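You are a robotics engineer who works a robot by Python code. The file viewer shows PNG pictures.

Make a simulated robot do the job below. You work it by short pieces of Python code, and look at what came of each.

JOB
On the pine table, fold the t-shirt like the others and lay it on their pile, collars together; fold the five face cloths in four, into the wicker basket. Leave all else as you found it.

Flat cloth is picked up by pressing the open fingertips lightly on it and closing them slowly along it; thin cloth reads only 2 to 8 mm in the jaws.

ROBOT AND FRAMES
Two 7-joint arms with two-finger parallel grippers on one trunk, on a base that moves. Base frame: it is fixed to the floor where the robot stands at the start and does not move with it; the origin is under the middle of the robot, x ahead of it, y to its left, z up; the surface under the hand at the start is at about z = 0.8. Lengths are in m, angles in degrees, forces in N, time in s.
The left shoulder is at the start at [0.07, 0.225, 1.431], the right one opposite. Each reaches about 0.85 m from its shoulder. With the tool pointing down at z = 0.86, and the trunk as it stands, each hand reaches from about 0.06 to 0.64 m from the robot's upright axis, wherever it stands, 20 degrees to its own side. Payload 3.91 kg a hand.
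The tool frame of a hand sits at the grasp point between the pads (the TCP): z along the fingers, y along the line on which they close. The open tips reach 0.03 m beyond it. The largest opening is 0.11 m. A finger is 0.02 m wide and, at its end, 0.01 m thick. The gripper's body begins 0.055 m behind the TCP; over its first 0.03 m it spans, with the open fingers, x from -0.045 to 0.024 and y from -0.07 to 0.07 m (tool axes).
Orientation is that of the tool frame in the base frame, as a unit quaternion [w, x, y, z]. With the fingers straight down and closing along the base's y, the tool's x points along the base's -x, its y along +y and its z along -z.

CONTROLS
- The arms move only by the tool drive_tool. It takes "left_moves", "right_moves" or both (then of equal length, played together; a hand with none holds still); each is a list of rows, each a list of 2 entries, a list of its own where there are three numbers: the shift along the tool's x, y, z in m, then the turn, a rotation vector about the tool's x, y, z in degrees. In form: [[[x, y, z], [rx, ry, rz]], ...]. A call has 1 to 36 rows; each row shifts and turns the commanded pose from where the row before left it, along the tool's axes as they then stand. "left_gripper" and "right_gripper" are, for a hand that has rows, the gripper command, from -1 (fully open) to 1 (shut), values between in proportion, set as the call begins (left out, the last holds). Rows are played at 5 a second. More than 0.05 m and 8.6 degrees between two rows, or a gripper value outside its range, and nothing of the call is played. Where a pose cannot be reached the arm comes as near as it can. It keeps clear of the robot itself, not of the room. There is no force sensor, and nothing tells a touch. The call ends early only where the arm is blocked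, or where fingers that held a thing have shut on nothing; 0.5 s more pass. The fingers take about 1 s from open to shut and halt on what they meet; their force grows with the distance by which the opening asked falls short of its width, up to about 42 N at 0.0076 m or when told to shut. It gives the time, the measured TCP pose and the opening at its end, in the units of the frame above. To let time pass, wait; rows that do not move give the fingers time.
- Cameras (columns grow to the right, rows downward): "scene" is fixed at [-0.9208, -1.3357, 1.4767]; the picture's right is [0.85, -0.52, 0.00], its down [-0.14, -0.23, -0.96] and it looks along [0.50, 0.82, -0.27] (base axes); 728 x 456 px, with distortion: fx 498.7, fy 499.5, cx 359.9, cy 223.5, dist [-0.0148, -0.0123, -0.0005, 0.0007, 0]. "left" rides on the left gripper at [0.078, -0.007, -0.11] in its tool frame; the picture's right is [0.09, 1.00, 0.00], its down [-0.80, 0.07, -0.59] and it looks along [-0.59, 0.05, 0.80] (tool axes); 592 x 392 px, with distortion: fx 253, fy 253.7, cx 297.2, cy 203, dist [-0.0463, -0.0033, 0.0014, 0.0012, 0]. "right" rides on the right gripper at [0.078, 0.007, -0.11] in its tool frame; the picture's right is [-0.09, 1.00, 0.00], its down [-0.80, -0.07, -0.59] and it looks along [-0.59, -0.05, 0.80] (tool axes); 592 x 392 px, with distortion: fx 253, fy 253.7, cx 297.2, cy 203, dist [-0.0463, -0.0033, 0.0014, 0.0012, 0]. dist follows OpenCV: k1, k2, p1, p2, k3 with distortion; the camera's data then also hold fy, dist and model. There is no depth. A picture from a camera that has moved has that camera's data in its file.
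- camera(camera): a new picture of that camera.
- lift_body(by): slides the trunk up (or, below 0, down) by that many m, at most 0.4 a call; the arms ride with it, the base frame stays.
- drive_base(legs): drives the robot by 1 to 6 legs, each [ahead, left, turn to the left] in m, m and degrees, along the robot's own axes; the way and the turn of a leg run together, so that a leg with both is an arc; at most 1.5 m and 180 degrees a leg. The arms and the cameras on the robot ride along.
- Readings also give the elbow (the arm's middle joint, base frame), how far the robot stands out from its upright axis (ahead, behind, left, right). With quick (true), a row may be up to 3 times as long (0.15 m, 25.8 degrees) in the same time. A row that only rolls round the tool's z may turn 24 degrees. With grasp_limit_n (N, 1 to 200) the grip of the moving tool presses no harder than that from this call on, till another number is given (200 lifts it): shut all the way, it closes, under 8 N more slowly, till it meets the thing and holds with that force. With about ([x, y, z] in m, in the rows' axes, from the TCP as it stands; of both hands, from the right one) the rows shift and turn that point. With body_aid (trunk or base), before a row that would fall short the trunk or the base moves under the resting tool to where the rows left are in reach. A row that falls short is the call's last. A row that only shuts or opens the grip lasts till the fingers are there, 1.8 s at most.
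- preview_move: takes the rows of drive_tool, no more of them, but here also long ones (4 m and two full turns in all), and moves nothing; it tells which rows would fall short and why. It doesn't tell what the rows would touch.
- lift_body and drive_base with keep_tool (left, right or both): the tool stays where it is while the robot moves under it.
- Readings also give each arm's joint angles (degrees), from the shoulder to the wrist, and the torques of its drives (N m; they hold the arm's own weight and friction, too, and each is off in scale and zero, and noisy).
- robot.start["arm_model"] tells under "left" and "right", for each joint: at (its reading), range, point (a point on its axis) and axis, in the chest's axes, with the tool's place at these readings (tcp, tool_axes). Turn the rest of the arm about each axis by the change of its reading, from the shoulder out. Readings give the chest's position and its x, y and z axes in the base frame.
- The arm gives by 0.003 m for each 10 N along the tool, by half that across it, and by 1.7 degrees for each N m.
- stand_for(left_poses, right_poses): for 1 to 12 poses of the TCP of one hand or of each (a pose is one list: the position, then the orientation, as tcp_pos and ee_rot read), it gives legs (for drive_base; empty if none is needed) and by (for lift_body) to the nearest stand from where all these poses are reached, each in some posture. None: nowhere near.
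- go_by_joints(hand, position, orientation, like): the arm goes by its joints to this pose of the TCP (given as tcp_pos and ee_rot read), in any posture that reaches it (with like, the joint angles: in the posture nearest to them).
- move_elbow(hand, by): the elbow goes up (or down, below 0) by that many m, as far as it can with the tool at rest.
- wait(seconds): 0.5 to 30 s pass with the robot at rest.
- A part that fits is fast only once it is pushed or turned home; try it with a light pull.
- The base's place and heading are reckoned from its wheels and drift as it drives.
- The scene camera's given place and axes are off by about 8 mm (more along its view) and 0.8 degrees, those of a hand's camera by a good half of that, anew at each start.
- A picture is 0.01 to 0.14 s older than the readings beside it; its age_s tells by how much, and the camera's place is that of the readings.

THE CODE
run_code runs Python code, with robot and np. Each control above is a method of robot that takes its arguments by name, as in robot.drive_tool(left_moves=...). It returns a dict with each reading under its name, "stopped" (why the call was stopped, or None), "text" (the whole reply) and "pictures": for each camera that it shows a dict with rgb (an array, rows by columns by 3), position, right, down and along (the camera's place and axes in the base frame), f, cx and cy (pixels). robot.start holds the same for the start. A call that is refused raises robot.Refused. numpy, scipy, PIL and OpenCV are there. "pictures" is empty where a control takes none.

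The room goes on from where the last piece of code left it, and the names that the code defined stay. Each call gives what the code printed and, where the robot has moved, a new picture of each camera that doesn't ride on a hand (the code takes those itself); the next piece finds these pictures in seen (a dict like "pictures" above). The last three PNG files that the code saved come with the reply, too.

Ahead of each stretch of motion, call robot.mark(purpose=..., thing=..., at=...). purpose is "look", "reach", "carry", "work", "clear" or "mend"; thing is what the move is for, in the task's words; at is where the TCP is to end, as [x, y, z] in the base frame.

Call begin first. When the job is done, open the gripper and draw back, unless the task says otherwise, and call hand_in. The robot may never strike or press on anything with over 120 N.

Request:
begin()

```text
The code runs in /workdir/runs/start0.
t: 0.0
left_tcp_pos: [0.3907, 0.2106, 0.9471]
left_ee_rot: [0.0, 0.0, 1.0, 0.0]
left_finger_gap: 0.11
left_joint angles: [-11.8, 0.8, -3.1, 105.9, 1.8, -93.9, 1.5]
left_joint torques: [6.79, 0.32, 0.61, 8.76, 0.05, 0.01, 0.0]
left_elbow: [0.028, 0.228, 1.133]
right_tcp_pos: [0.3646, -0.0886, 0.9525]
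right_ee_rot: [-0.002, 0.0, 1.0, -0.001]
right_finger_gap: 0.11
right_joint angles: [-10.0, 4.6, -24.5, 105.9, -0.6, -95.1, 25.4]
right_joint torques: [4.26, -3.76, 0.31, 9.87, 0.04, 0.02, 0.05]
right_elbow: [0.036, -0.241, 1.132]
trunk travel left (down, up): [-0.926, 0.014]
robot x, y, heading: [0.0022, -0.0029, 0.1]
stands out: [0.44, 0.26, 0.28, 0.3]
chest position: [0.0032, 0.0004, 1.4303]
chest axes: [[1.0, 0.0, -0.0022], [0.0, 1.0, -0.0003], [0.0022, 0.0003, 1.0]]
at 0 s; pictures: scene
```

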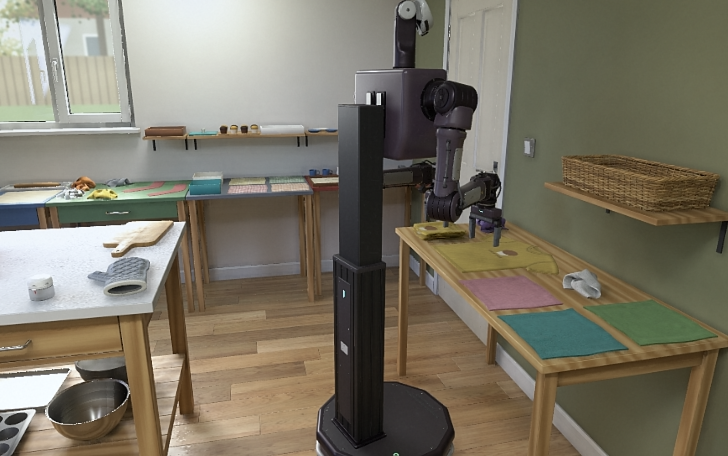

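```python
from PIL import Image
import cv2, json
print(robot.start.keys())
print(robot.start['arm_model'])
P={}
for c in ['scene','left','right']:
    r=robot.camera(camera=c)
    p=r['pictures'][c]; P[c]=p
    print(c,{k:v for k,v in p.items() if k!='rgb'})
    im=Image.fromarray(p['rgb']); im=im.resize((im.width*2,im.height*2),Image.LANCZOS); im.save(f'{c}0.png')
print(r['text'])
```

```text
dict_keys(['stopped', 'text', 't', 'left_tcp_pos', 'left_ee_rot', 'left_finger_gap', 'left_joint angles', 'left_joint torques', 'left_elbow', 'right_tcp_pos', 'right_ee_rot', 'right_finger_gap', 'right_joint angles', 'right_joint torques', 'right_elbow', 'trunk travel left (down, up)', 'robot x, y, heading', 'stands out', 'chest position', 'chest axes', 'pictures', 'arm_model'])
{'left': {'at': [-11.81, 0.8, -3.1, 105.86, 1.76, -93.9, 1.46], 'range': [[-66.0, 170.0], [-23.0, 147.0], [-147.0, 147.0], [2.0, 144.0], [-84.0, 84.0], [-115.0, 115.0], [-172.0, 172.0]], 'point': [[0.0668, 0.1546, 0.0004], [0.0668, 0.2246, 0.0004], [0.0486, 0.2259, -0.0877], [0.0257, 0.2278, -0.2974], [0.3109, 0.2119, -0.2967], [0.3857, 0.21, -0.2913], [0.3859, 0.21, -0.3463]], 'axis': [[0.0, -1.0, -0.0003], [0.9793, 0.0001, -0.2025], [0.2025, -0.0143, 0.9792], [-0.0558, -0.9984, -0.003], [-0.0725, 0.0011, 0.9974], [-0.0252, -0.9997, -0.0008], [-0.0044, -0.0006, 1.0]], 'slides': [False, False, False, False, False, False, False], 'tcp': [0.3865, 0.2101, -0.4813], 'tool_axes': [[-1.0, -0.0003, -0.0044], [-0.0003, 1.0, 0.0006], [0.0044, 0.0006, -1.0]]}, 'right': {'at': [-9.96, 4.59, -24.46, 105.93, -0.62, -95.07, 25.44], 'range': [[-66.0, 170.0], [-23.0, 147.0], [-147.0, 147.0], [2.0, 144.0], [-84.0, 84.0], [-115.0, 115.0], [-172.0, 172.0]], 'point': [[0.0668, -0.1554, 0.0003], [0.0668, -0.2254, 0.0003], [0.0515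, -0.2326, -0.0881], [0.0336, -0.241, -0.2981], [0.2928, -0.121, -0.2928], [0.3602, -0.0888, -0.2861], [0.3603, -0.0889, -0.3411]], 'axis': [[0.0, -1.0, -0.0003], [-0.9853, 0.0, 0.1708], [-0.1703, -0.0797, -0.9822], [0.4204, -0.9074, 0.0008], [0.0808, 0.0366, -0.9961], [0.4301, -0.9028, 0.0017], [0.0011, -0.0014, -1.0]], 'slides': [False, False, False, False, False, False, False], 'tcp': [0.3604, -0.0891, -0.4761], 'tool_axes': [[-1.0, -0.0006, -0.0011], [-0.0006, 1.0, -0.0014], [0.0011, -0.0014, -1.0]]}}
scene {'position': array([-0.9208, -1.3357,  1.4767]), 'right': array([ 0.8532, -0.5217,  0.    ]), 'down': array([-0.1421, -0.2325, -0.9622]), 'along': array([ 0.5019,  0.8209, -0.2725]), 'f': 498.7, 'cx': 359.9, 'cy': 223.5, 'fy': 499.5, 'dist': array([-0.0148, -0.0123, -0.0005,  0.0007,  0.    ]), 'model': 'radial', 'age_s': 0.107}
left {'position': array([0.3127, 0.2049, 1.0568]), 'right': array([-0.0884,  0.9961, -0.    ]), 'down': array([0.8017, 0.0712, 0.5934]), 'along': array([ 0.5911,  0.0525, -0.8049]), 'f': 253.0, 'cx': 297.2, 'cy': 203.0, 'fy': 253.7, 'dist': array([-0.0463, -0.0033,  0.0014,  0.0012,  0.    ]), 'model': 'radial', 'age_s': 0.048}
right {'position': array([ 0.2871, -0.0816,  1.0636]), 'right': array([ 0.0873,  0.9962, -0.0025]), 'down': array([ 0.8038, -0.069 ,  0.5908]), 'along': array([ 0.5884, -0.0536, -0.8068]), 'f': 253.0, 'cx': 297.2, 'cy': 203.0, 'fy': 253.7, 'dist': array([-0.0463, -0.0033,  0.0014,  0.0012,  0.    ]), 'model': 'radial', 'age_s': 0.054}
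taken
at 0 s; pictures: scene0.png, left0.png, right0.png
```

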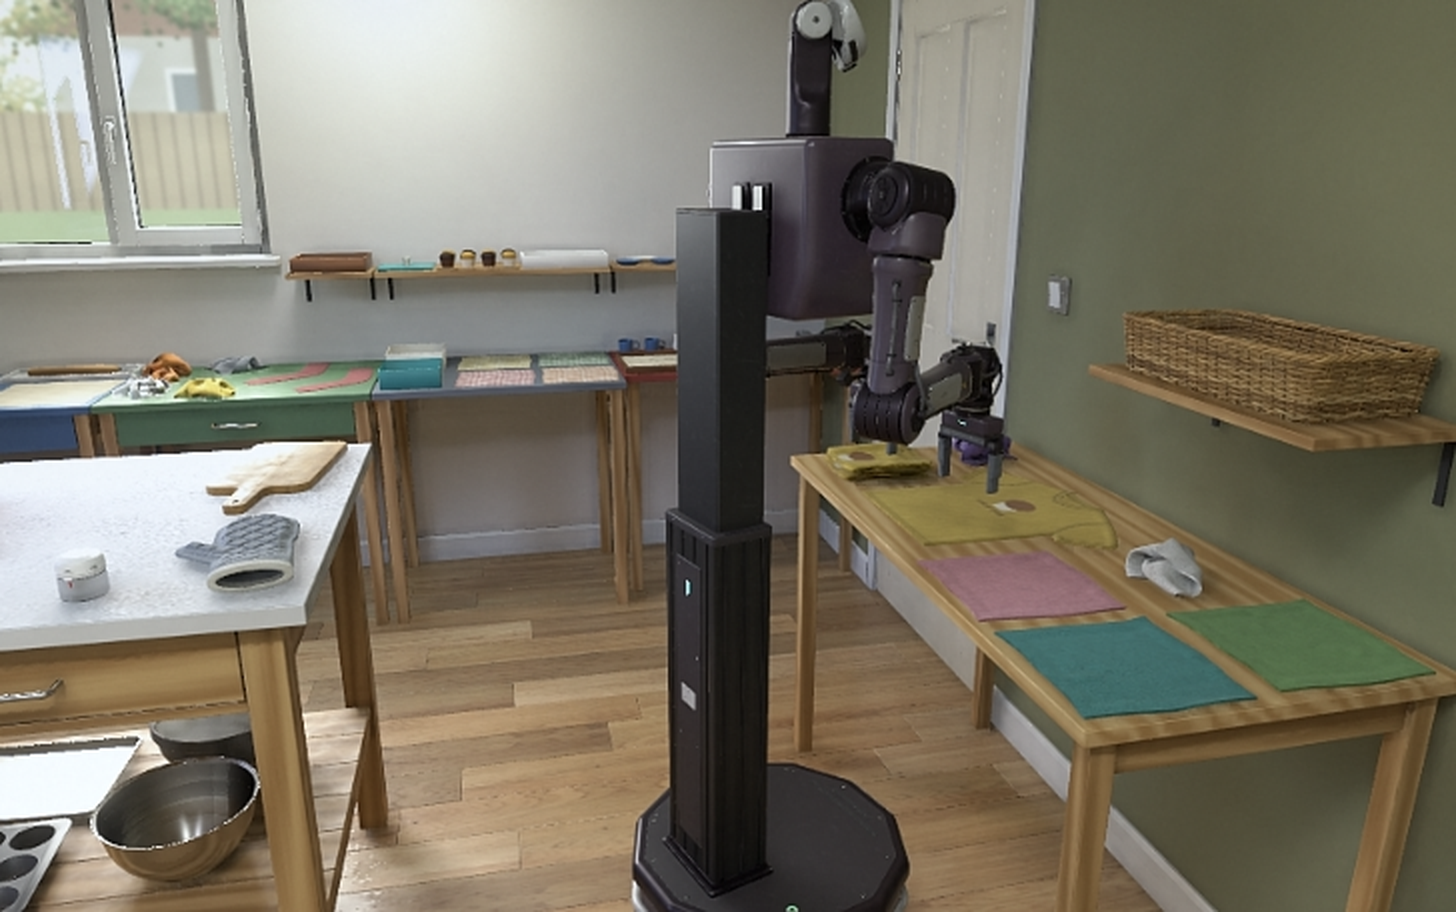

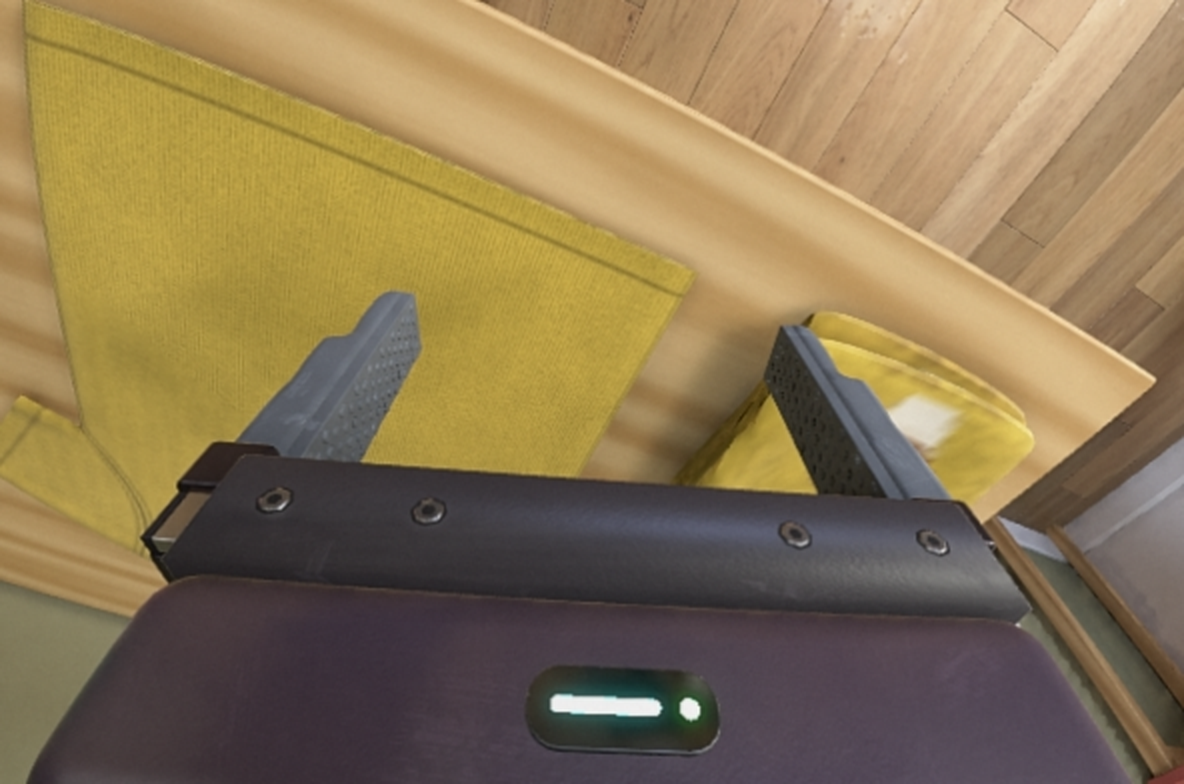

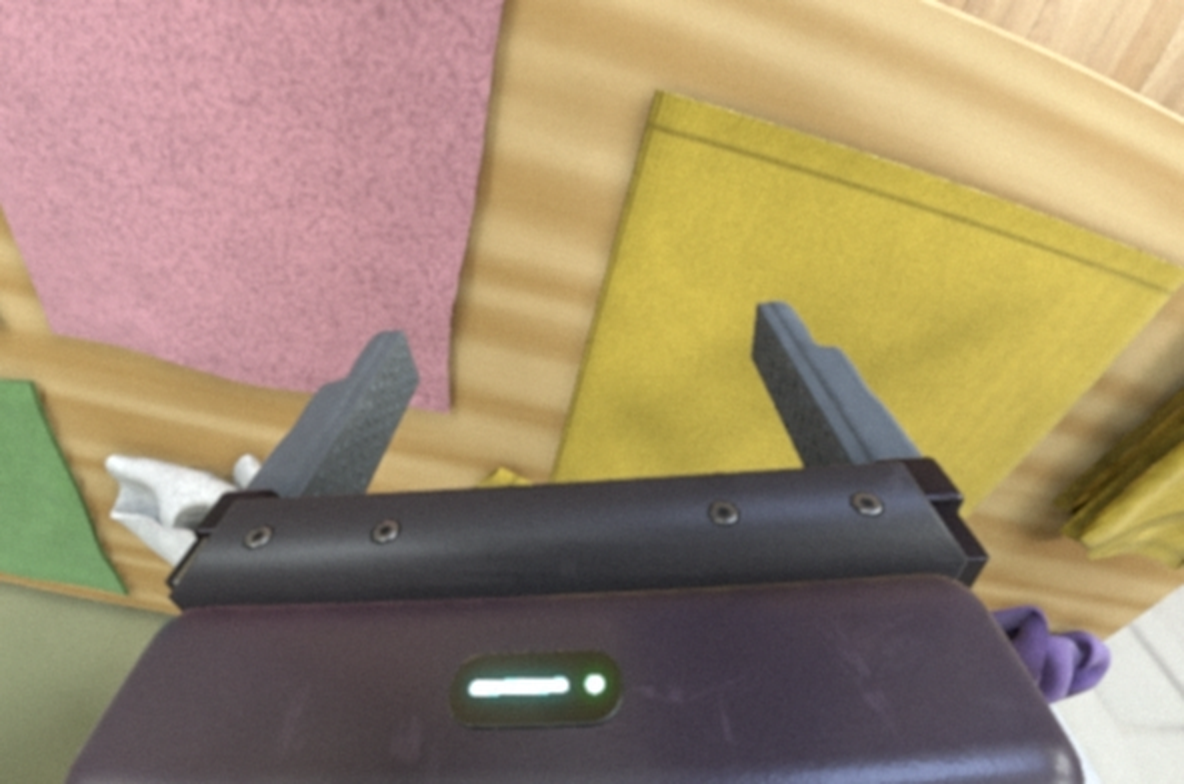

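```python
from scipy.spatial.transform import Rotation as Rot
def Kof(p): return np.array([[p['f'],0,p['cx']],[0,p.get('fy',p['f']),p['cy']],[0,0,1.]])
def Rof(p): return np.array([p['right'],p['down'],p['along']],float)
def proj(p,X):
    X=np.asarray(X,float); sh=X.shape[:-1]; X=X.reshape(-1,3)
    c=(X-np.array(p['position']))@Rof(p).T
    z=c[:,2]; zz=np.where(z>1e-3,z,1e-3)
    x=c[:,0]/zz;y=c[:,1]/zz
    k1,k2,p1,p2,k3=p['dist']; r2=x*x+y*y
    f=1+k1*r2+k2*r2**2+k3*r2**3
    xd=x*f+2*p1*x*y+p2*(r2+2*x*x); yd=y*f+p1*(r2+2*y*y)+2*p2*x*y
    u=p['f']*xd+p['cx']; v=p['fy']*yd+p['cy']
    bad=(z<=1e-3)|(r2>3.2); u[bad]=-1e4; v[bad]=-1e4
    return np.stack([u,v],-1).reshape(sh+(2,))
def ray(p,uv):
    uv=np.asarray(uv,float).reshape(-1,1,2)
    n=cv2.undistortPointsIter(uv,Kof(p),np.array(p['dist'],float),None,None,(cv2.TERM_CRITERIA_COUNT|cv2.TERM_CRITERIA_EPS,50,1e-9)).reshape(-1,2)
    d=np.c_[n,np.ones(len(n))]@Rof(p)
    return d/np.linalg.norm(d,axis=1,keepdims=True)
def onz(p,uv,z):
    d=ray(p,uv); o=np.array(p['position'])
    return o+d*((z-o[2])/d[:,2])[:,None]
def tri(obs):
    A=np.zeros((3,3));b=np.zeros(3)
    for p,uv in obs:
        d=ray(p,uv)[0];M=np.eye(3)-np.outer(d,d);A+=M;b+=M@np.array(p['position'])
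    X=np.linalg.solve(A,b)
    return X,[np.round(proj(p,X)-np.array(uv),1) for p,uv in obs]
def ortho(p,z,xr,yr,res=0.001,grid=0.1):
    # picture: up=+x, left=+y
    xs=np.arange(xr[1],xr[0],-res); ys=np.arange(yr[1],yr[0],-res)
    X,Y=np.meshgrid(xs,ys,indexing='ij')
    uv=proj(p,np.stack([X,Y,np.full_like(X,z)],-1)).astype(np.float32)
    im=cv2.remap(p['rgb'],uv[...,0],uv[...,1],cv2.INTER_CUBIC)
    im=np.ascontiguousarray(im)
    if grid:
        ov=im.copy()
        for x in np.arange(np.ceil(xr[0]/grid)*grid,xr[1],grid):
            r=int(round((xr[1]-x)/res)); cv2.line(ov,(0,r),(im.shape[1],r),(255,255,255),1); cv2.putText(im,f'{x:.2f}',(2,r-2),0,0.4,(255,0,0),1); cv2.putText(ov,f'{x:.2f}',(2,r-2),0,0.4,(255,0,0),1)
        for y in np.arange(np.ceil(yr[0]/grid)*grid,yr[1],grid):
            c=int(round((yr[1]-y)/res)); cv2.line(ov,(c,0),(c,im.shape[0]),(255,255,255),1); cv2.putText(im,f'{y:.2f}',(c+2,12),0,0.4,(255,0,0),1); cv2.putText(ov,f'{y:.2f}',(c+2,12),0,0.4,(255,0,0),1)
        im=cv2.addWeighted(im,0.7,ov,0.3,0)
    return im
def save(im,n,s=1):
    im=Image.fromarray(im)
    if s!=1: im=im.resize((int(im.width*s),int(im.height*s)),Image.LANCZOS)
    im.save(n)
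# triangulate shirt hem corners
L,R_,S=P['left'],P['right'],P['scene']
print(tri([(L,(694/2,270/2)),(R_,(1185/2,268/2))]))
print(tri([(L,(26/2,-3/2)),(R_,(658/2,90/2))]))
print(tri([(L,(1156/2,378/2)),(S,(791/2,457/2))]))
print(tri([(R_,(658/2,90/2)),(S,(925/2,545/2))]))
save(ortho(S,0.8,(-0.2,1.1),(-1.0,0.9),0.0015),'a.png')
save(S['rgb'][130:400,380:728],'b.png',4)
```

```text
(array([0.41584289, 0.27033199, 0.78261979]), [array([-0.3,  1.3]), array([ 0.3, -1.2])])
(array([ 0.30423093, -0.05428931,  0.79224862]), [array([0.3, 3.4]), array([ 0.3, -3.6])])
(array([0.45349171, 0.58723711, 0.78859308]), [array([-7.4,  0.3]), array([-1.2, -1. ])])
(array([ 0.30749685, -0.05575037,  0.79703019]), [array([-0.7,  1. ]), array([-0.3, -0. ])])
at 0 s; pictures: a.png, b.png
```

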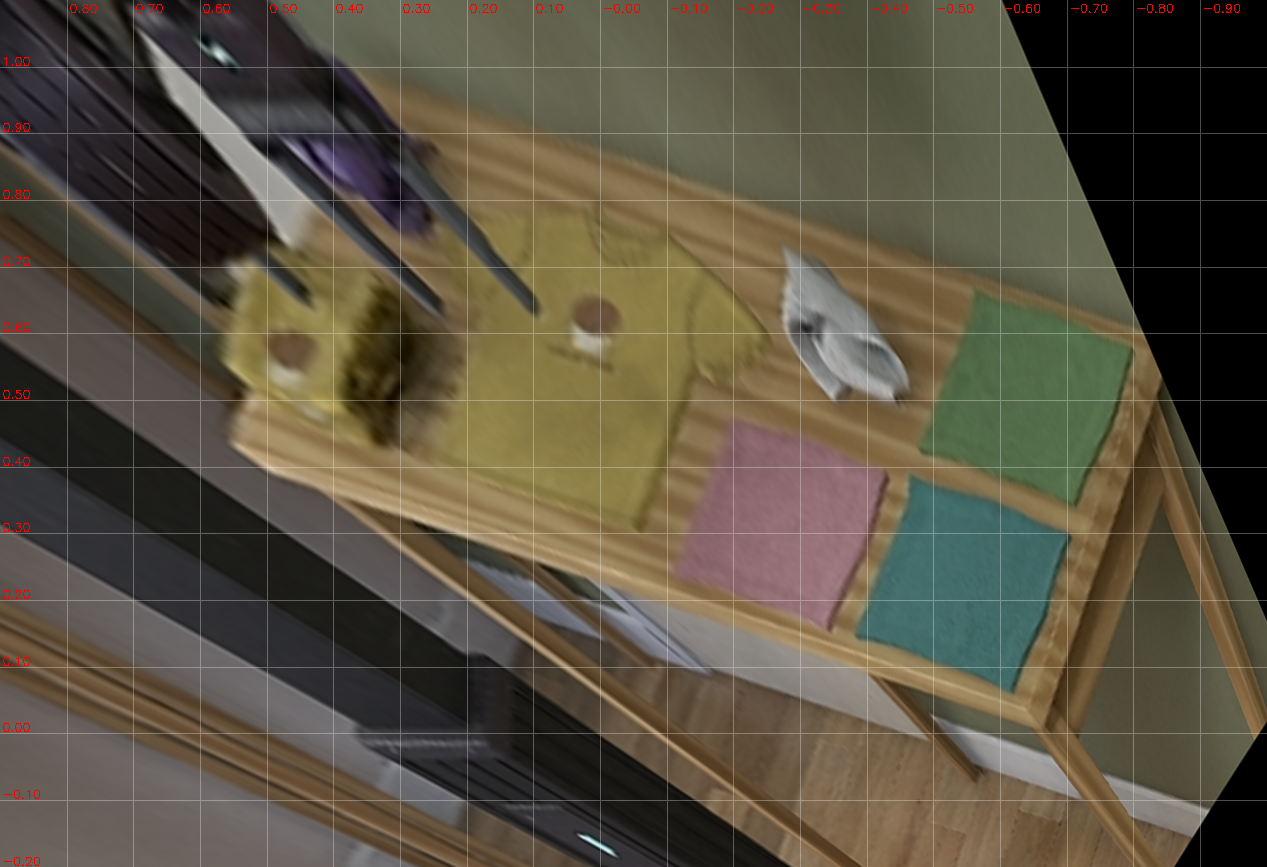

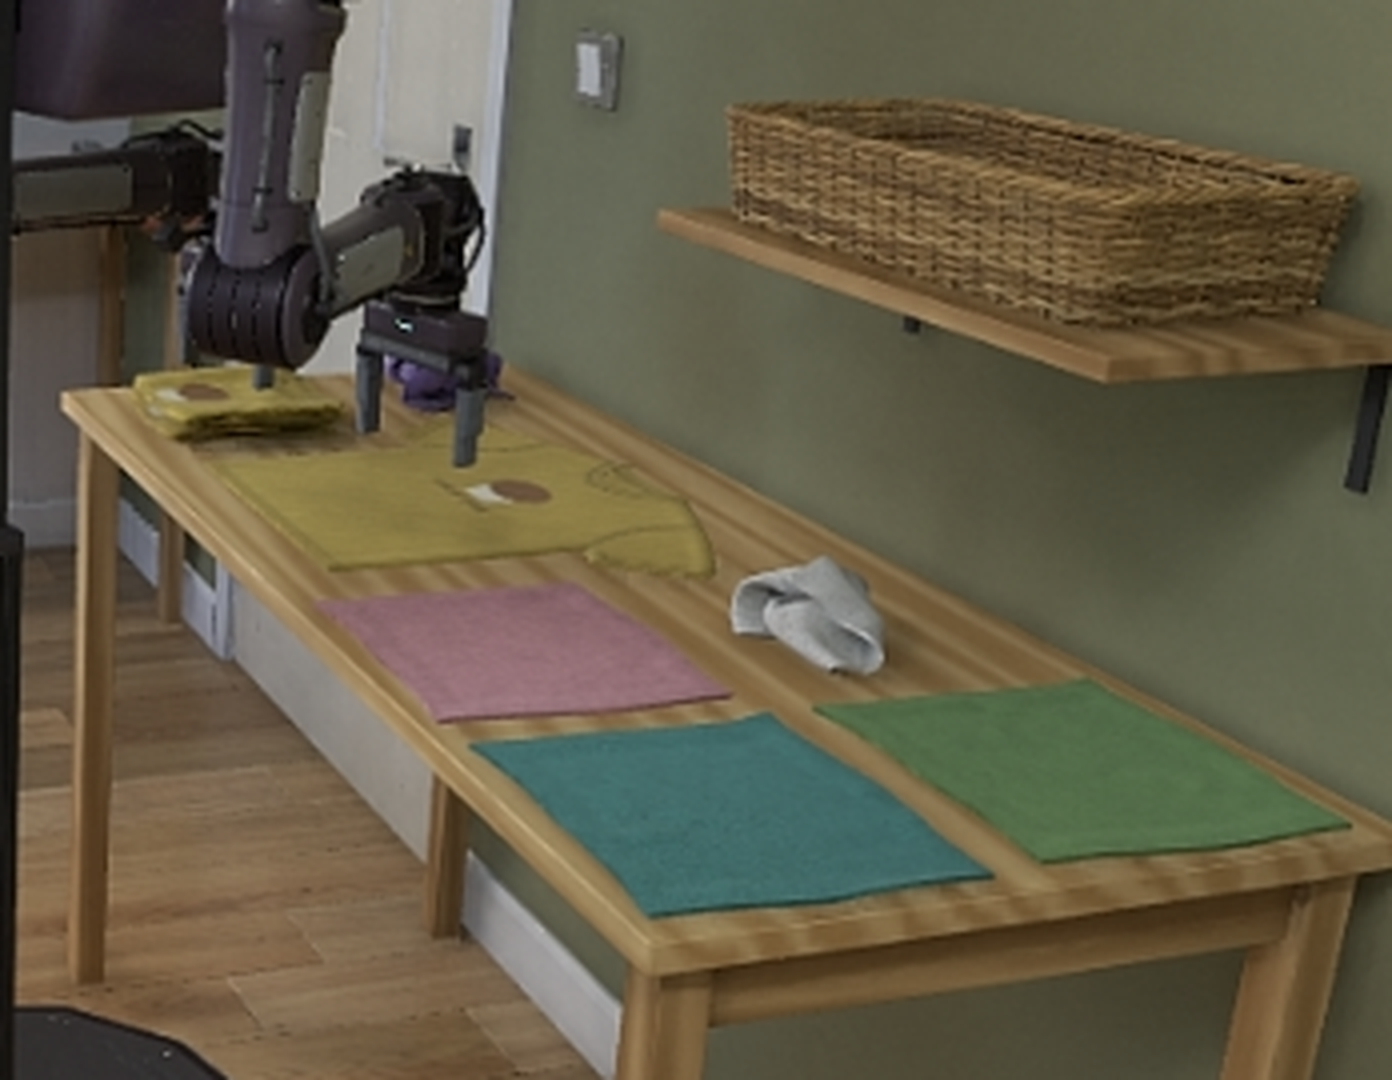

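```python
save(ortho(L,0.79,(0.1,1.0),(-0.4,0.8),0.001),'a.png')
save(ortho(R_,0.79,(0.1,1.0),(-0.8,0.6),0.001),'b.png')
save(S['rgb'][205:290,390:570],'c.png',8)
```

```text
at 0 s; pictures: a.png, b.png, c.png
```

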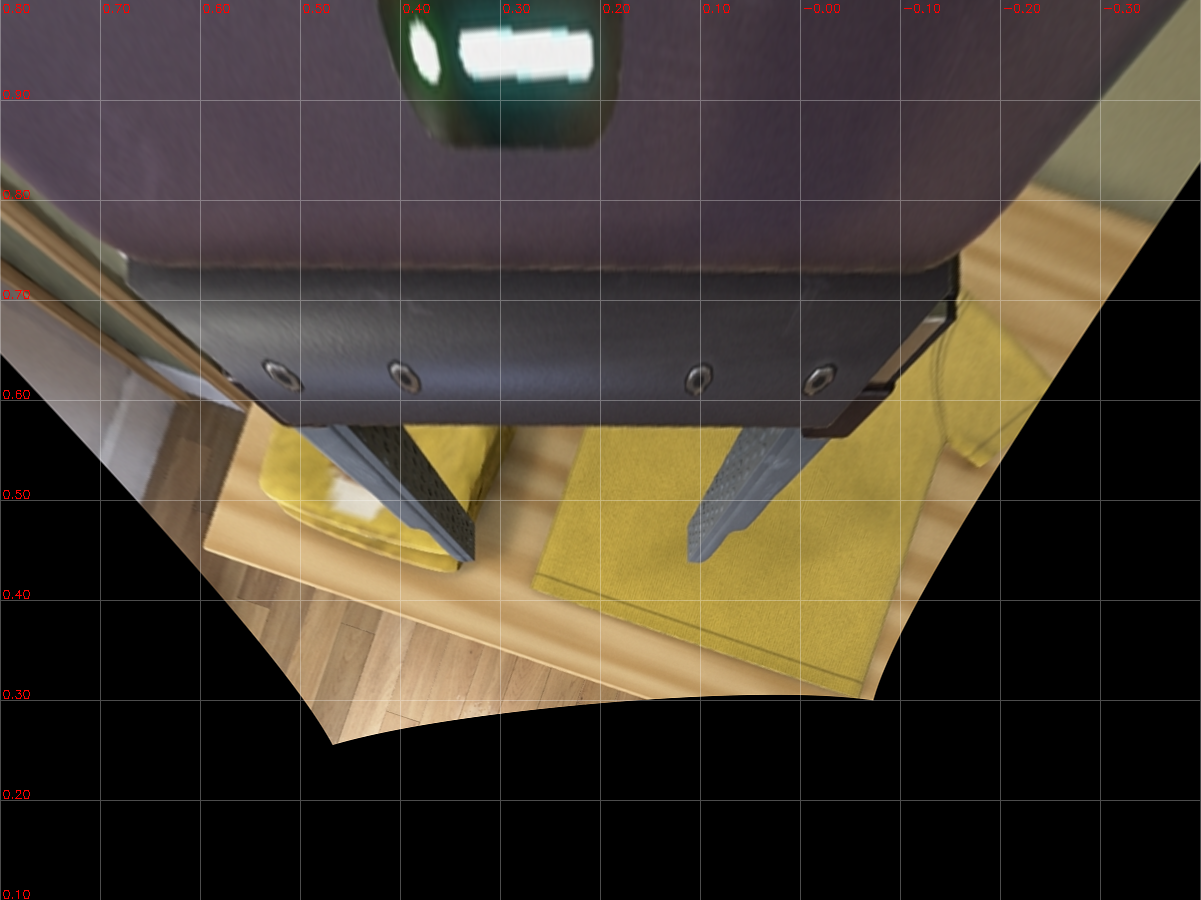

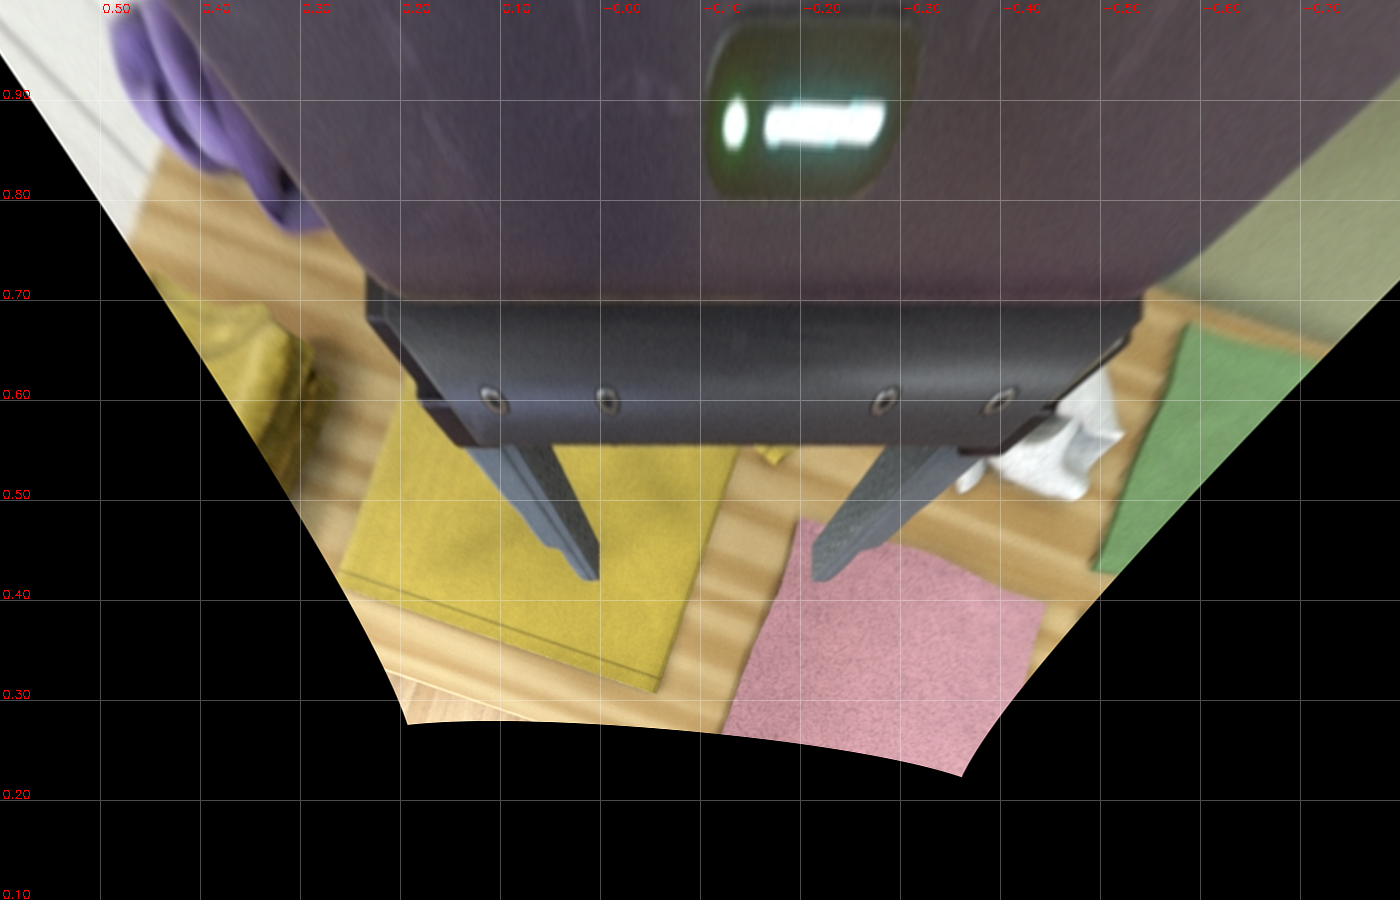

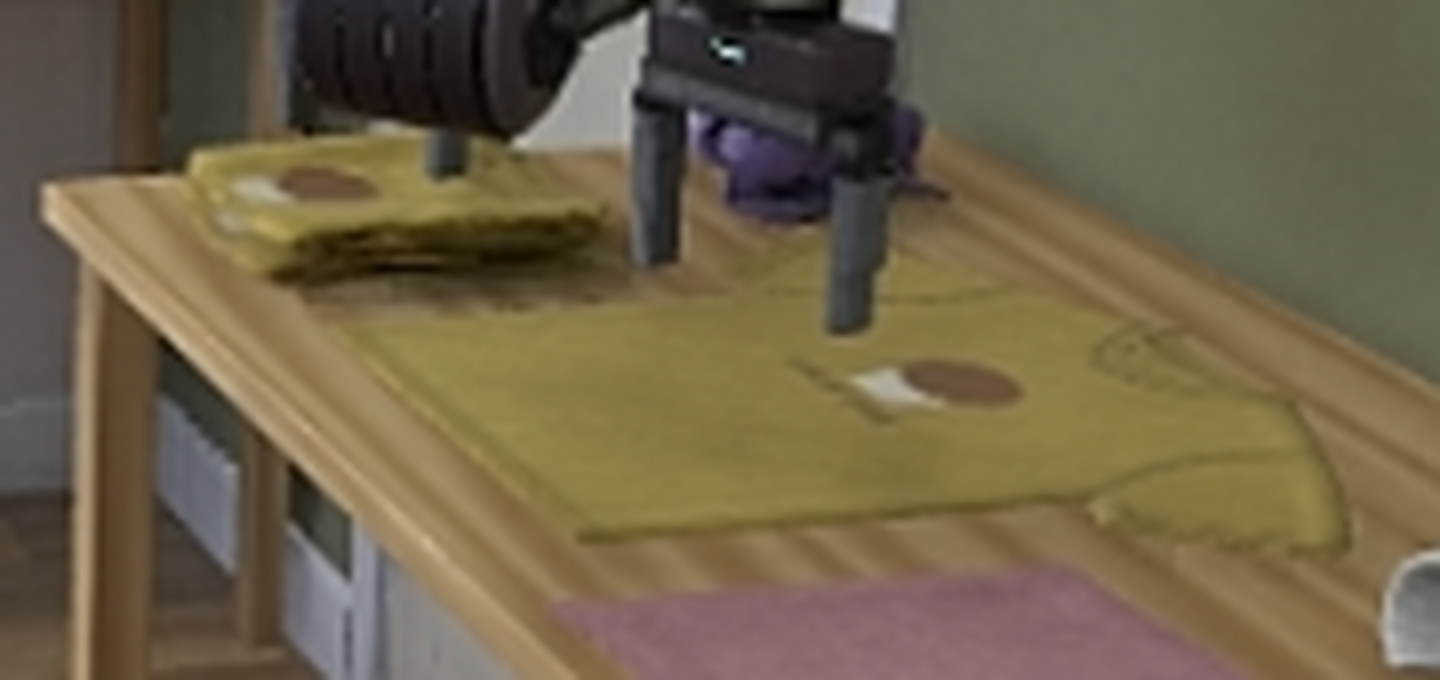

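```python
e=onz(L,np.array([[1156,378],[478,0],[700,108],[900,224]])/2-0.25,0.788); print(e)
e2=onz(S,np.array([[62,395],[650,945],[1390,822],[500,362]])/4+[380,130]-0.375,0.79); print(e2)
d=e[0]-e[1]; print(np.degrees(np.arctan2(-d[0],d[1]))); d=e2[0]-e2[1]; print(np.degrees(np.arctan2(-d[0],d[1])))
TH=np.radians(-18.7)
RT=np.array([[np.cos(TH),-np.sin(TH),0],[np.sin(TH),np.cos(TH),0],[0,0,1]])  # table->base
def toT(X): return np.asarray(X)@RT
def toB(X): return np.asarray(X)@RT.T
def camT(p):
    q=dict(p)
    for k in ['position','right','down','along']: q[k]=toT(p[k])
    return q
np.set_printoptions(precision=4,suppress=True,linewidth=150)
print(toT(e),toT(e2))
ST=camT(S)
def onu(p,uv,u):
    d=ray(p,uv); o=np.array(p['position']); return o+d*((u-o[0])/d[:,0])[:,None]
b=lambda *a: np.array(a)/4+[380,130]-0.375
for uw in (0.83,0.85,0.87):
    print(uw,onu(ST,b([1360,490],[1378,368],[910,330],[1355,178],[925,100]),uw))
for h in (1.08,1.10,1.12,1.14,1.16):
    print(h,onz(ST,b([658,212],[1107,360],[1390,333],[738,220],[1085,322],[1315,305]),h))
```

```text
[[0.45181418 0.59871749 0.788     ]
 [0.30084833 0.15373046 0.788     ]
 [0.33362113 0.25590672 0.788     ]
 [0.37578738 0.37319674 0.788     ]]
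[[ 0.44526086  0.5687465   0.79      ]
 [ 0.04935207 -0.62982516  0.79      ]
 [ 0.62686445 -0.80474024  0.79      ]
 [ 1.01678339  0.3962036   0.79      ]]
-18.739967070163086
-18.279275873411866
[[0.236  0.712  0.788 ]
 [0.2357 0.2421 0.788 ]
 [0.234  0.3494 0.788 ]
 [0.2363 0.474  0.788 ]] [[ 0.2394  0.6815  0.79  ]
 [ 0.2487 -0.5808  0.79  ]
 [ 0.8518 -0.5613  0.79  ]
 [ 0.8361  0.7013  0.79  ]]
0.83 [[ 0.83   -0.5041  1.0215]
 [ 0.83   -0.499   1.1089]
 [ 0.83   -0.0385  1.0198]
 [ 0.83   -0.4536  1.2338]
 [ 0.83   -0.0176  1.2277]]
0.85 [[ 0.85   -0.4876  1.0144]
 [ 0.85   -0.4823  1.1031]
 [ 0.85   -0.0146  1.0126]
 [ 0.85   -0.4362  1.2299]
 [ 0.85    0.0066  1.2238]]
0.87 [[ 0.87   -0.471   1.0072]
 [ 0.87   -0.4656  1.0974]
 [ 0.87    0.0093  1.0054]
 [ 0.87   -0.4189  1.2261]
 [ 0.87    0.0309  1.2199]]
1.08 [[ 0.7399  0.2391  1.08  ]
 [ 0.7466 -0.3507  1.08  ]
 [ 1.0343 -0.333   1.08  ]
 [ 0.7955  0.1842  1.08  ]
 [ 0.8197 -0.2482  1.08  ]
 [ 1.0567 -0.2423  1.08  ]]
1.1 [[ 0.6802  0.1484  1.1   ]
 [ 0.6866 -0.4117  1.1   ]
 [ 0.9597 -0.3948  1.1   ]
 [ 0.733   0.0962  1.1   ]
 [ 0.756  -0.3144  1.1   ]
 [ 0.981  -0.3088  1.1   ]]
1.12 [[ 0.6205  0.0577  1.12  ]
 [ 0.6266 -0.4727  1.12  ]
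 [ 0.8852 -0.4567  1.12  ]
 [ 0.6705  0.0083  1.12  ]
 [ 0.6922 -0.3806  1.12  ]
 [ 0.9054 -0.3752  1.12  ]]
1.14 [[ 0.5608 -0.033   1.14  ]
 [ 0.5666 -0.5336  1.14  ]
 [ 0.8107 -0.5186  1.14  ]
 [ 0.608  -0.0797  1.14  ]
 [ 0.6285 -0.4467  1.14  ]
 [ 0.8297 -0.4417  1.14  ]]
1.16 [[ 0.5011 -0.1238  1.16  ]
 [ 0.5065 -0.5946  1.16  ]
 [ 0.7362 -0.5805  1.16  ]
 [ 0.5455 -0.1676  1.16  ]
 [ 0.5648 -0.5129  1.16  ]
 [ 0.754  -0.5081  1.16  ]]
at 0 s; pictures: none, as the robot has not moved
```

```python
from scipy.spatial.transform import Slerp
from scipy.optimize import least_squares
AM=robot.start['arm_model']
ST8=dict(robot.start)
def upd(r):
    global ST8
    for k,v in r.items():
        if k not in('pictures',): ST8[k]=v
    return r
def q2R(q): return Rot.from_quat([q[1],q[2],q[3],q[0]]).as_matrix()
def R2q(R):
    q=Rot.from_matrix(R).as_quat(); return [float(q[3]),float(q[0]),float(q[1]),float(q[2])]
R0=np.diag([-1.,1,-1])
def ori(yaw=0,fwd=0,side=0):
    # table frame. yaw about the tool's own axis first, then fingers lean away from robot (fwd) and to the left (side)
    return Rot.from_euler('x',side,degrees=True).as_matrix()@Rot.from_euler('y',-fwd,degrees=True).as_matrix()@Rot.from_euler('z',yaw,degrees=True).as_matrix()@R0
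def ori2(head=0,fwd=0,roll=0):
    # lean forward about the closing axis, then head about the vertical
    return Rot.from_euler('z',head,degrees=True).as_matrix()@ori(roll,fwd,0)
def meas(h): return toT(ST8[h+'_tcp_pos']), RT.T@q2R(ST8[h+'_ee_rot'])
def fk(h,q):
    m=AM[h]; R=np.eye(3); t=np.zeros(3); pts=[]
    for i in range(7):
        p=np.array(m['point'][i]); pts.append(R@p+t)
        Ri=Rot.from_rotvec(np.array(m['axis'][i])*np.radians(q[i]-m['at'][i])).as_matrix()
        t=t+R@(p-Ri@p); R=R@Ri
    return R@np.array(m['tcp'])+t, R@np.array(m['tool_axes']).T, np.array(pts)
def ik(h,p,R,chest,q0=None,head=0):
    # p,R,chest in table frame
    m=AM[h]; lo,hi=np.array(m['range']).T
    q0=np.array(m['at'] if q0 is None else q0,float)
    C=Rot.from_euler('z',head,degrees=True).as_matrix()
    pc=C.T@(np.array(p)-chest); Rc=C.T@R
    def f(q):
        a,b,_=fk(h,q); return np.r_[(a-pc)*100,Rot.from_matrix(b@Rc.T).as_rotvec()*20,(q-q0)*0.0005]
    s=least_squares(f,np.clip(q0,lo+2.1,hi-2.1),bounds=(lo+2,hi-2))
    a,b,pts=fk(h,s.x)
    return s.x,np.linalg.norm(a-pc),np.degrees(np.linalg.norm(Rot.from_matrix(b@Rc.T).as_rotvec())),pts@C.T+chest
def chk(h,p,R,chest,q0=None,head=0):
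    q,e,a,pts=ik(h,p,R,np.array(chest),q0,head); print(h,np.round(p,3),'err %.3f %.1f'%(e,a),np.round(q),'elbow',np.round(pts[3],2),'wrist',np.round(pts[5],2)); return q
for ch in ([0.10,0.213,1.43],[0.12,0.213,1.33]):
    print(ch)
    for p,R in [([0.70,0.083,0.82],ori(0,25)),([0.70,0.083,0.82],ori(90,0)),([0.70,0.083,0.82],ori(-90,0)),([0.72,0.083,1.28],ori(0,40)),([0.45,0.083,1.28],ori(0,40)),([0.28,0.083,0.83],ori(0,-30)),([0.28,0.083,0.83],ori(0,0)),([0.70,0.27,0.83],ori(90,0)),([0.30,0.30,0.83],ori(0,0))]:
        chk('right',p,R,ch)
```

```text
[0.1, 0.213, 1.43]
right [0.7   0.083 0.82 ] err 0.000 0.0 [ 27.  -1. -23.  38.  -0. -40.  23.] elbow [ 0.32 -0.    1.17] wrist [0.62 0.08 0.99]
right [0.7   0.083 0.82 ] err 0.016 3.3 [ 47.  -7.  -7.   7.   0. -52. -80.] elbow [0.4  0.03 1.24] wrist [0.68 0.08 1.02]
right [0.7   0.083 0.82 ] err 0.016 3.3 [ 47.  -7.  -7.   7.   0. -52. 100.] elbow [0.4  0.03 1.24] wrist [0.68 0.08 1.02]
right [0.72  0.083 1.28 ] err 0.000 0.0 [ 33.   2. -15. 104.  -3. -96.  19.] elbow [ 0.35 -0.02  1.19] wrist [0.6  0.08 1.43]
right [0.45  0.083 1.28 ] err 0.066 0.3 [  -3.  -21.   -8.  142.  -67. -113.   56.] elbow [0.18 0.1  1.15] wrist [0.38 0.1  1.4 ]
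right [0.28  0.083 0.83 ] err 0.000 0.0 [-25.  -2. -12.  91.  -3. -97.  16.] elbow [0.06 0.   1.15] wrist [0.38 0.08 0.99]
right [0.28  0.083 0.83 ] err 0.000 0.0 [-35.  20. -31. 105.   7. -66.  29.] elbow [ 0.02 -0.1   1.18] wrist [0.28 0.08 1.02]
right [0.7  0.27 0.83] err 0.046 8.9 [ 47. -21. -19.   7.  -1. -49. -62.] elbow [0.38 0.1  1.25] wrist [0.64 0.24 1.04]
right [0.3  0.3  0.83] err 0.000 0.0 [ -7.   1. -65.  79.  21. -74.  45.] elbow [0.14 0.   1.13] wrist [0.3  0.3  1.02]
[0.12, 0.213, 1.33]
right [0.7   0.083 0.82 ] err 0.000 0.0 [ 15.   5. -21.  72.  -1. -61.  22.] elbow [ 0.28 -0.03  1.05] wrist [0.62 0.08 0.99]
right [0.7   0.083 0.82 ] err 0.000 0.0 [ 35.   0. -13.  45. -37. -77. -43.] elbow [ 0.38 -0.01  1.1 ] wrist [0.7  0.08 1.01]
right [0.7   0.083 0.82 ] err 0.000 0.0 [ 31. -10.  -8.  49.  25. -80.  77.] elbow [0.36 0.04 1.09] wrist [0.7  0.08 1.01]
right [0.72  0.083 1.28 ] err 0.000 0.0 [  44.   -2.  -13.  106.   -3. -110.   16.] elbow [0.41 0.   1.13] wrist [0.6  0.08 1.43]
right [0.45  0.083 1.28 ] err 0.117 8.3 [  22.   10.  -28.  142.    0. -113.   29.] elbow [ 0.31 -0.06  1.06] wrist [0.42 0.1  1.37]
right [0.28  0.083 0.83 ] err 0.000 0.0 [ -34.    1.  -16.  114.    1. -110.   16.] elbow [ 0.04 -0.01  1.07] wrist [0.38 0.08 0.99]
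right [0.28  0.083 0.83 ] err 0.000 0.0 [-39.  32. -36. 126.  10. -77.  36.] elbow [ 0.03 -0.16  1.12] wrist [0.28 0.08 1.02]
right [0.7  0.27 0.83] err 0.003 0.7 [ 51. -21. -22.  14. -13. -67. -48.] elbow [0.42 0.1  1.17] wrist [0.7  0.27 1.02]
right [0.3  0.3  0.83] err 0.000 0.0 [ -2.   9. -73. 100.  13. -91.  60.] elbow [ 0.18 -0.04  1.03] wrist [0.3  0.3  1.02]
at 0 s; pictures: none, as the robot has not moved
```

```python
from scipy.interpolate import PchipInterpolator, CubicSpline
import pickle
CMD={h:meas(h) for h in('left','right')}
def sync(hs=('left','right')):
    for h in hs: CMD[h]=meas(h)
def baseT():
    x,y,hd=ST8['robot x, y, heading']; p=toT([x,y,0]); return p[0],p[1],hd-np.degrees(TH)
def status():
    print('t',ST8['t'],'stopped',ST8['stopped'],'base',np.round(baseT(),3),'chest z',ST8['chest position'][2])
    for h in('left','right'):
        p,R=meas(h); print(' ',h,p,'d',np.round((p-CMD[h][0])*1000,1),'ang %.1f'%np.degrees(np.linalg.norm(Rot.from_matrix(R@CMD[h][1].T).as_rotvec())),'gap',ST8[h+'_finger_gap'],'q',ST8[h+'_joint angles'],'tq',ST8[h+'_joint torques'],'elb',np.round(toT(ST8[h+'_elbow']),2))
def mark(purpose,thing,at): robot.mark(purpose=purpose,thing=thing,at=[float(x) for x in toB(at)])
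def leg_to(u,v,hd=0):
    bu,bv,bh=baseT(); th=np.radians(hd-bh); c,s=np.cos(np.radians(bh)),np.sin(np.radians(bh))
    d=np.array([[c,s],[-s,c]])@np.array([u-bu,v-bv])
    if abs(th)>1e-4:
        V=np.array([[np.sin(th),-(1-np.cos(th))],[1-np.cos(th),np.sin(th)]])/th; d=np.linalg.solve(V,d)
    return [float(d[0]),float(d[1]),float(np.degrees(th))]
def base_to(u,v,hd=0,**kw):
    r=upd(robot.drive_base(legs=[leg_to(u,v,hd)],**kw)); sync(); status(); return r
def lift(by,**kw):
    r=upd(robot.lift_body(by=by,**kw)); sync(); status(); return r
def plan(ways,speed=0.2,wspeed=40,ease=True,smooth=True,n=None):
    # ways: {hand:[(p,R or None),...]}, equal lengths; returns {hand:[(p,R)...]}
    W={}
    for h,w in ways.items():
        ps=[CMD[h][0]];Rs=[CMD[h][1]]
        for p,R in w:
            ps.append(ps[-1] if p is None else np.array(p,float)); Rs.append(Rs[-1] if R is None else R)
        W[h]=(np.array(ps),Rot.from_matrix(np.array(Rs)))
    dt=None
    for h,(ps,Rs) in W.items():
        d=np.maximum(np.linalg.norm(np.diff(ps,axis=0),axis=1)/speed,np.degrees((Rs[1:]*Rs[:-1].inv()).magnitude())/wspeed)
        dt=d if dt is None else np.maximum(dt,d)
    T=np.r_[0,np.cumsum(np.maximum(dt,1e-3))]
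    N=n or max(1,int(np.ceil(T[-1]*5)))
    while True:
        s=np.arange(1,N+1)/N
        if ease and N>=4:
            a=min(0.3,2.0/N); v=np.minimum(1,np.minimum((np.arange(N)+0.75)/(a*N),(N-np.arange(N)-0.25)/(a*N))); s=np.cumsum(v)/v.sum()
        t=np.clip(s*T[-1],0,T[-1]); out={}; ok=True
        for h,(ps,Rs) in W.items():
            pp=PchipInterpolator(T,ps)(t) if smooth and len(T)>2 else np.stack([np.interp(t,T,ps[:,i]) for i in range(3)],1)
            RR=Slerp(T,Rs)(t); out[h]=list(zip(pp,RR.as_matrix()))
            al=np.r_[[ps[0]],pp]; aR=Rot.concatenate([Rs[0],RR])
            if np.linalg.norm(np.diff(al,axis=0),axis=1).max()>min(0.049,speed/5*1.25 if n is None else 1) or np.degrees((aR[1:]*aR[:-1].inv()).magnitude()).max()>8.5: ok=False
        if ok: return out
        N+=1
def rows_of(h,seq,start=None):
    p0,R0_=start or CMD[h]; rows=[]
    for p,R in seq:
        rows.append([[float(x) for x in R0_.T@(p-p0)],[float(x) for x in np.degrees(Rot.from_matrix(R0_.T@R).as_rotvec())]]); p0,R0_=p,R
    return rows
def g_of(gap): return float(np.clip(1-2*gap/0.11,-1,1))
def play(tr,gap=None,quiet=False,**kw):
    N=len(next(iter(tr.values()))); k=int(np.ceil(N/36)); m=int(np.ceil(N/k))
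    for i in range(0,N,m):
        a=dict(kw)
        for h,seq in tr.items():
            a[h+'_moves']=rows_of(h,seq[i:i+m])
            if gap is not None and i==0:
                g=gap.get(h) if isinstance(gap,dict) else gap
                if g is not None: a[h+'_gripper']=g_of(g)
        r=upd(robot.drive_tool(**a))
        for h,seq in tr.items(): CMD[h]=seq[i:i+m][-1]
        if r['stopped']:
            print('STOPPED',r['text']); status(); sync(tr.keys()); raise RuntimeError('stopped')
    if not quiet: status()
    return r
def go(left=None,right=None,gap=None,speed=0.2,wspeed=40,n=None,smooth=True,ease=True,quiet=False,**kw):
    ways={h:w for h,w in(('left',left),('right',right)) if w is not None}
    return play(plan(ways,speed,wspeed,ease,smooth,n),gap,quiet,**kw)
def prev(left=None,right=None,speed=0.2,wspeed=40):
    ways={h:w for h,w in(('left',left),('right',right)) if w is not None}
    tr=plan(ways,speed,wspeed); N=len(next(iter(tr.values()))); st=int(np.ceil(N/36))
    a={h+'_moves':rows_of(h,seq[::-1][::st][::-1]) for h,seq in tr.items()}
    r=robot.preview_move(**a); print(N,'rows;',r['text'][:900])
PICS=[]
def shot(*cs):
    out=[]
    for c in cs:
        p=robot.camera(camera=c)['pictures'][c]; q=camT(p); q['cam']=c; q['t']=ST8['t']
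        if c!='scene': q['tcp']=meas(c); q['gap']=ST8[c+'_finger_gap']
        q['base']=baseT(); PICS.append(q); q['id']=len(PICS)-1; out.append(q)
    return out if len(out)>1 else out[0]
S0,L0,Rr0=shot('scene','left','right')
mark('reach','t-shirt',[0.49,0.42,0.947])
base_to(0.10,0.213,0)
L1,R1=shot('left','right')
save(L1['rgb'],'a.png',2); save(R1['rgb'],'b.png',2)
```

```text
t 2.4 stopped None base [ 0.095  0.224 -0.3  ] chest z 1.4303
  left [0.4908 0.4312 0.9468] d [0. 0. 0.] ang 0.0 gap 0.11 q [-11.8, 0.8, -3.1, 105.9, 1.8, -94.0, 1.4] tq [6.33, 0.01, 0.49, 9.03, 0.04, 0.06, 0.02] elb [0.13 0.45 1.13]
  right [0.4639 0.1323 0.9526] d [0. 0. 0.] ang 0.0 gap 0.11 q [-9.9, 4.5, -24.5, 105.9, -0.6, -95.2, 25.4] tq [3.85, -2.77, -0.21, 10.23, 0.04, 0.06, 0.05] elb [ 0.13 -0.02  1.13]
at 2 s; pictures: scene, a.png, b.png
```

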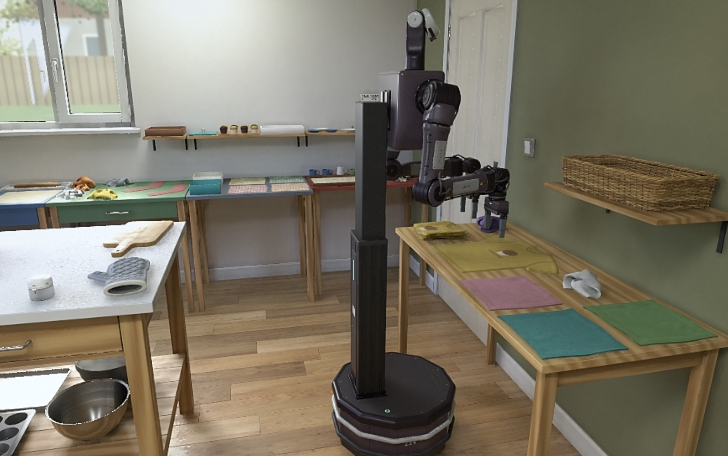

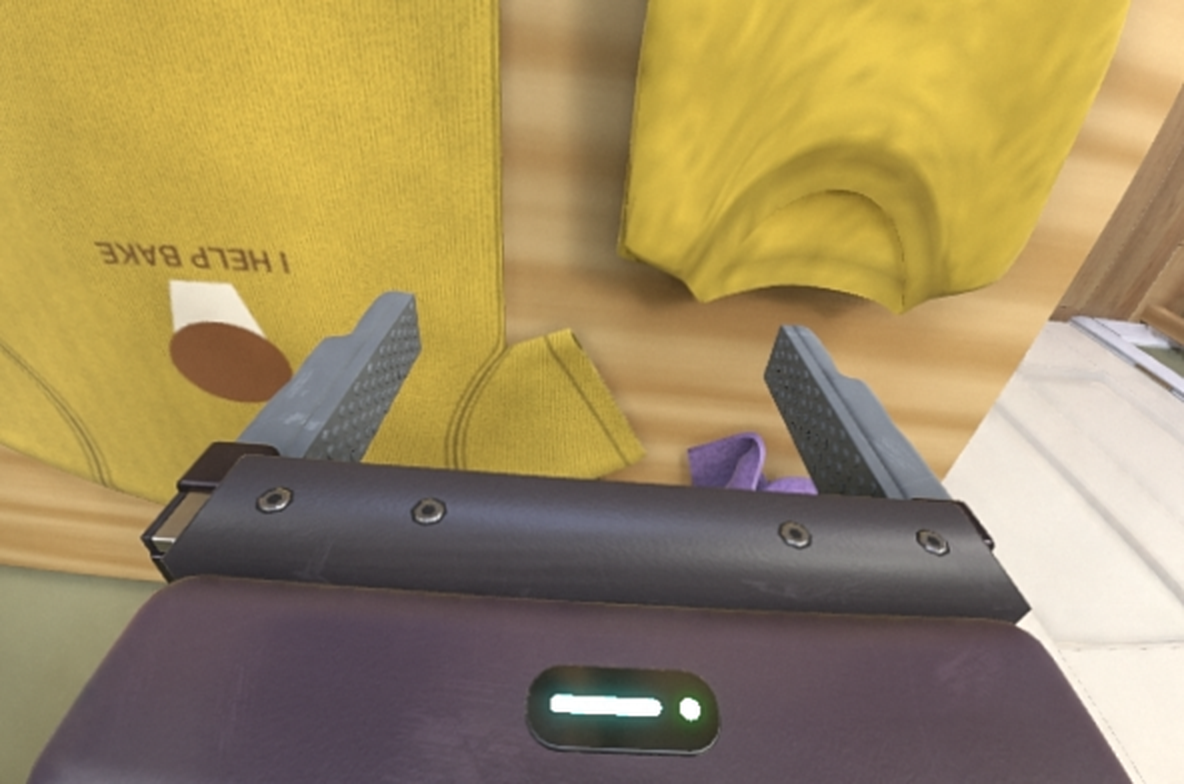

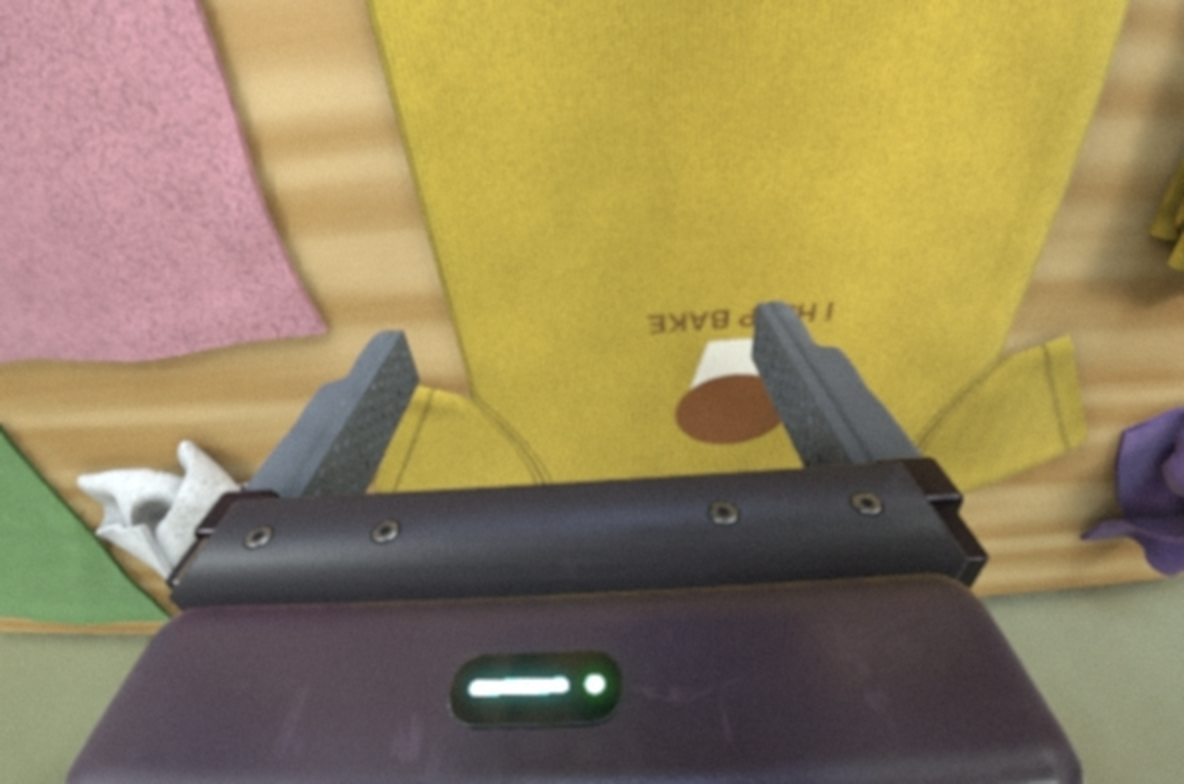

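```python
S1=shot('scene')
h=lambda *a: np.array(a)/2-0.25
print('sleeve L corner',tri([(L1,h(570,329)),(R1,h(1071,337))]))
print('sleeve L tip',tri([(L1,h(645,457)),(R1,h(1086,442))]))
print('armpit L',tri([(L1,h(504,345)),(R1,h(1000,356))]))
print('E',tri([(L1,h(97,241)),(R1,h(650,314))]))
print('I',tri([(L1,h(288,253)),(R1,h(832,302))]))
print('cup',tri([(L1,h(170,281)),(R1,h(708,341))]))
print('pink corner',tri([(Rr0,h(449,411)),(R1,h(328,331))]))
print('pile far right',tri([(L1,h(620,250)),(R1,h(1172,266))]))
save(ortho(L1,0.79,(0.3,0.9),(-0.1,0.8),0.0007,0.05),'a.png')
save(ortho(R1,0.79,(0.3,0.9),(-0.4,0.6),0.0007,0.05),'b.png')
save(S1['rgb'][205:290,390:570],'c.png',8)
```

```text
sleeve L corner (array([0.5539, 0.4223, 0.7924]), [array([-0.2,  1.8]), array([ 0.2, -1.6])])
sleeve L tip (array([0.6507, 0.4811, 0.7884]), [array([-0. ,  0.3]), array([-0. , -0.2])])
armpit L (array([0.5681, 0.3832, 0.7892]), [array([-0.1,  0.6]), array([ 0. , -0.6])])
E (array([0.5171, 0.159 , 0.7945]), [array([-0.1,  1.5]), array([ 0. , -1.4])])
I (array([0.52  , 0.2656, 0.7908]), [array([-0.1,  1.7]), array([ 0.1, -1.5])])
cup (array([0.5387, 0.1934, 0.7939]), [array([-0.1,  1.1]), array([ 0., -1.])])
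pink corner (array([ 0.5092, -0.031 ,  0.802 ]), [array([ 0.5, -0.6]), array([-0.4,  0.9])])
pile far right (array([0.4993, 0.4446, 0.8114]), [array([-0.6,  3.2]), array([ 0.8, -2.8])])
at 2 s; pictures: a.png, b.png, c.png
```

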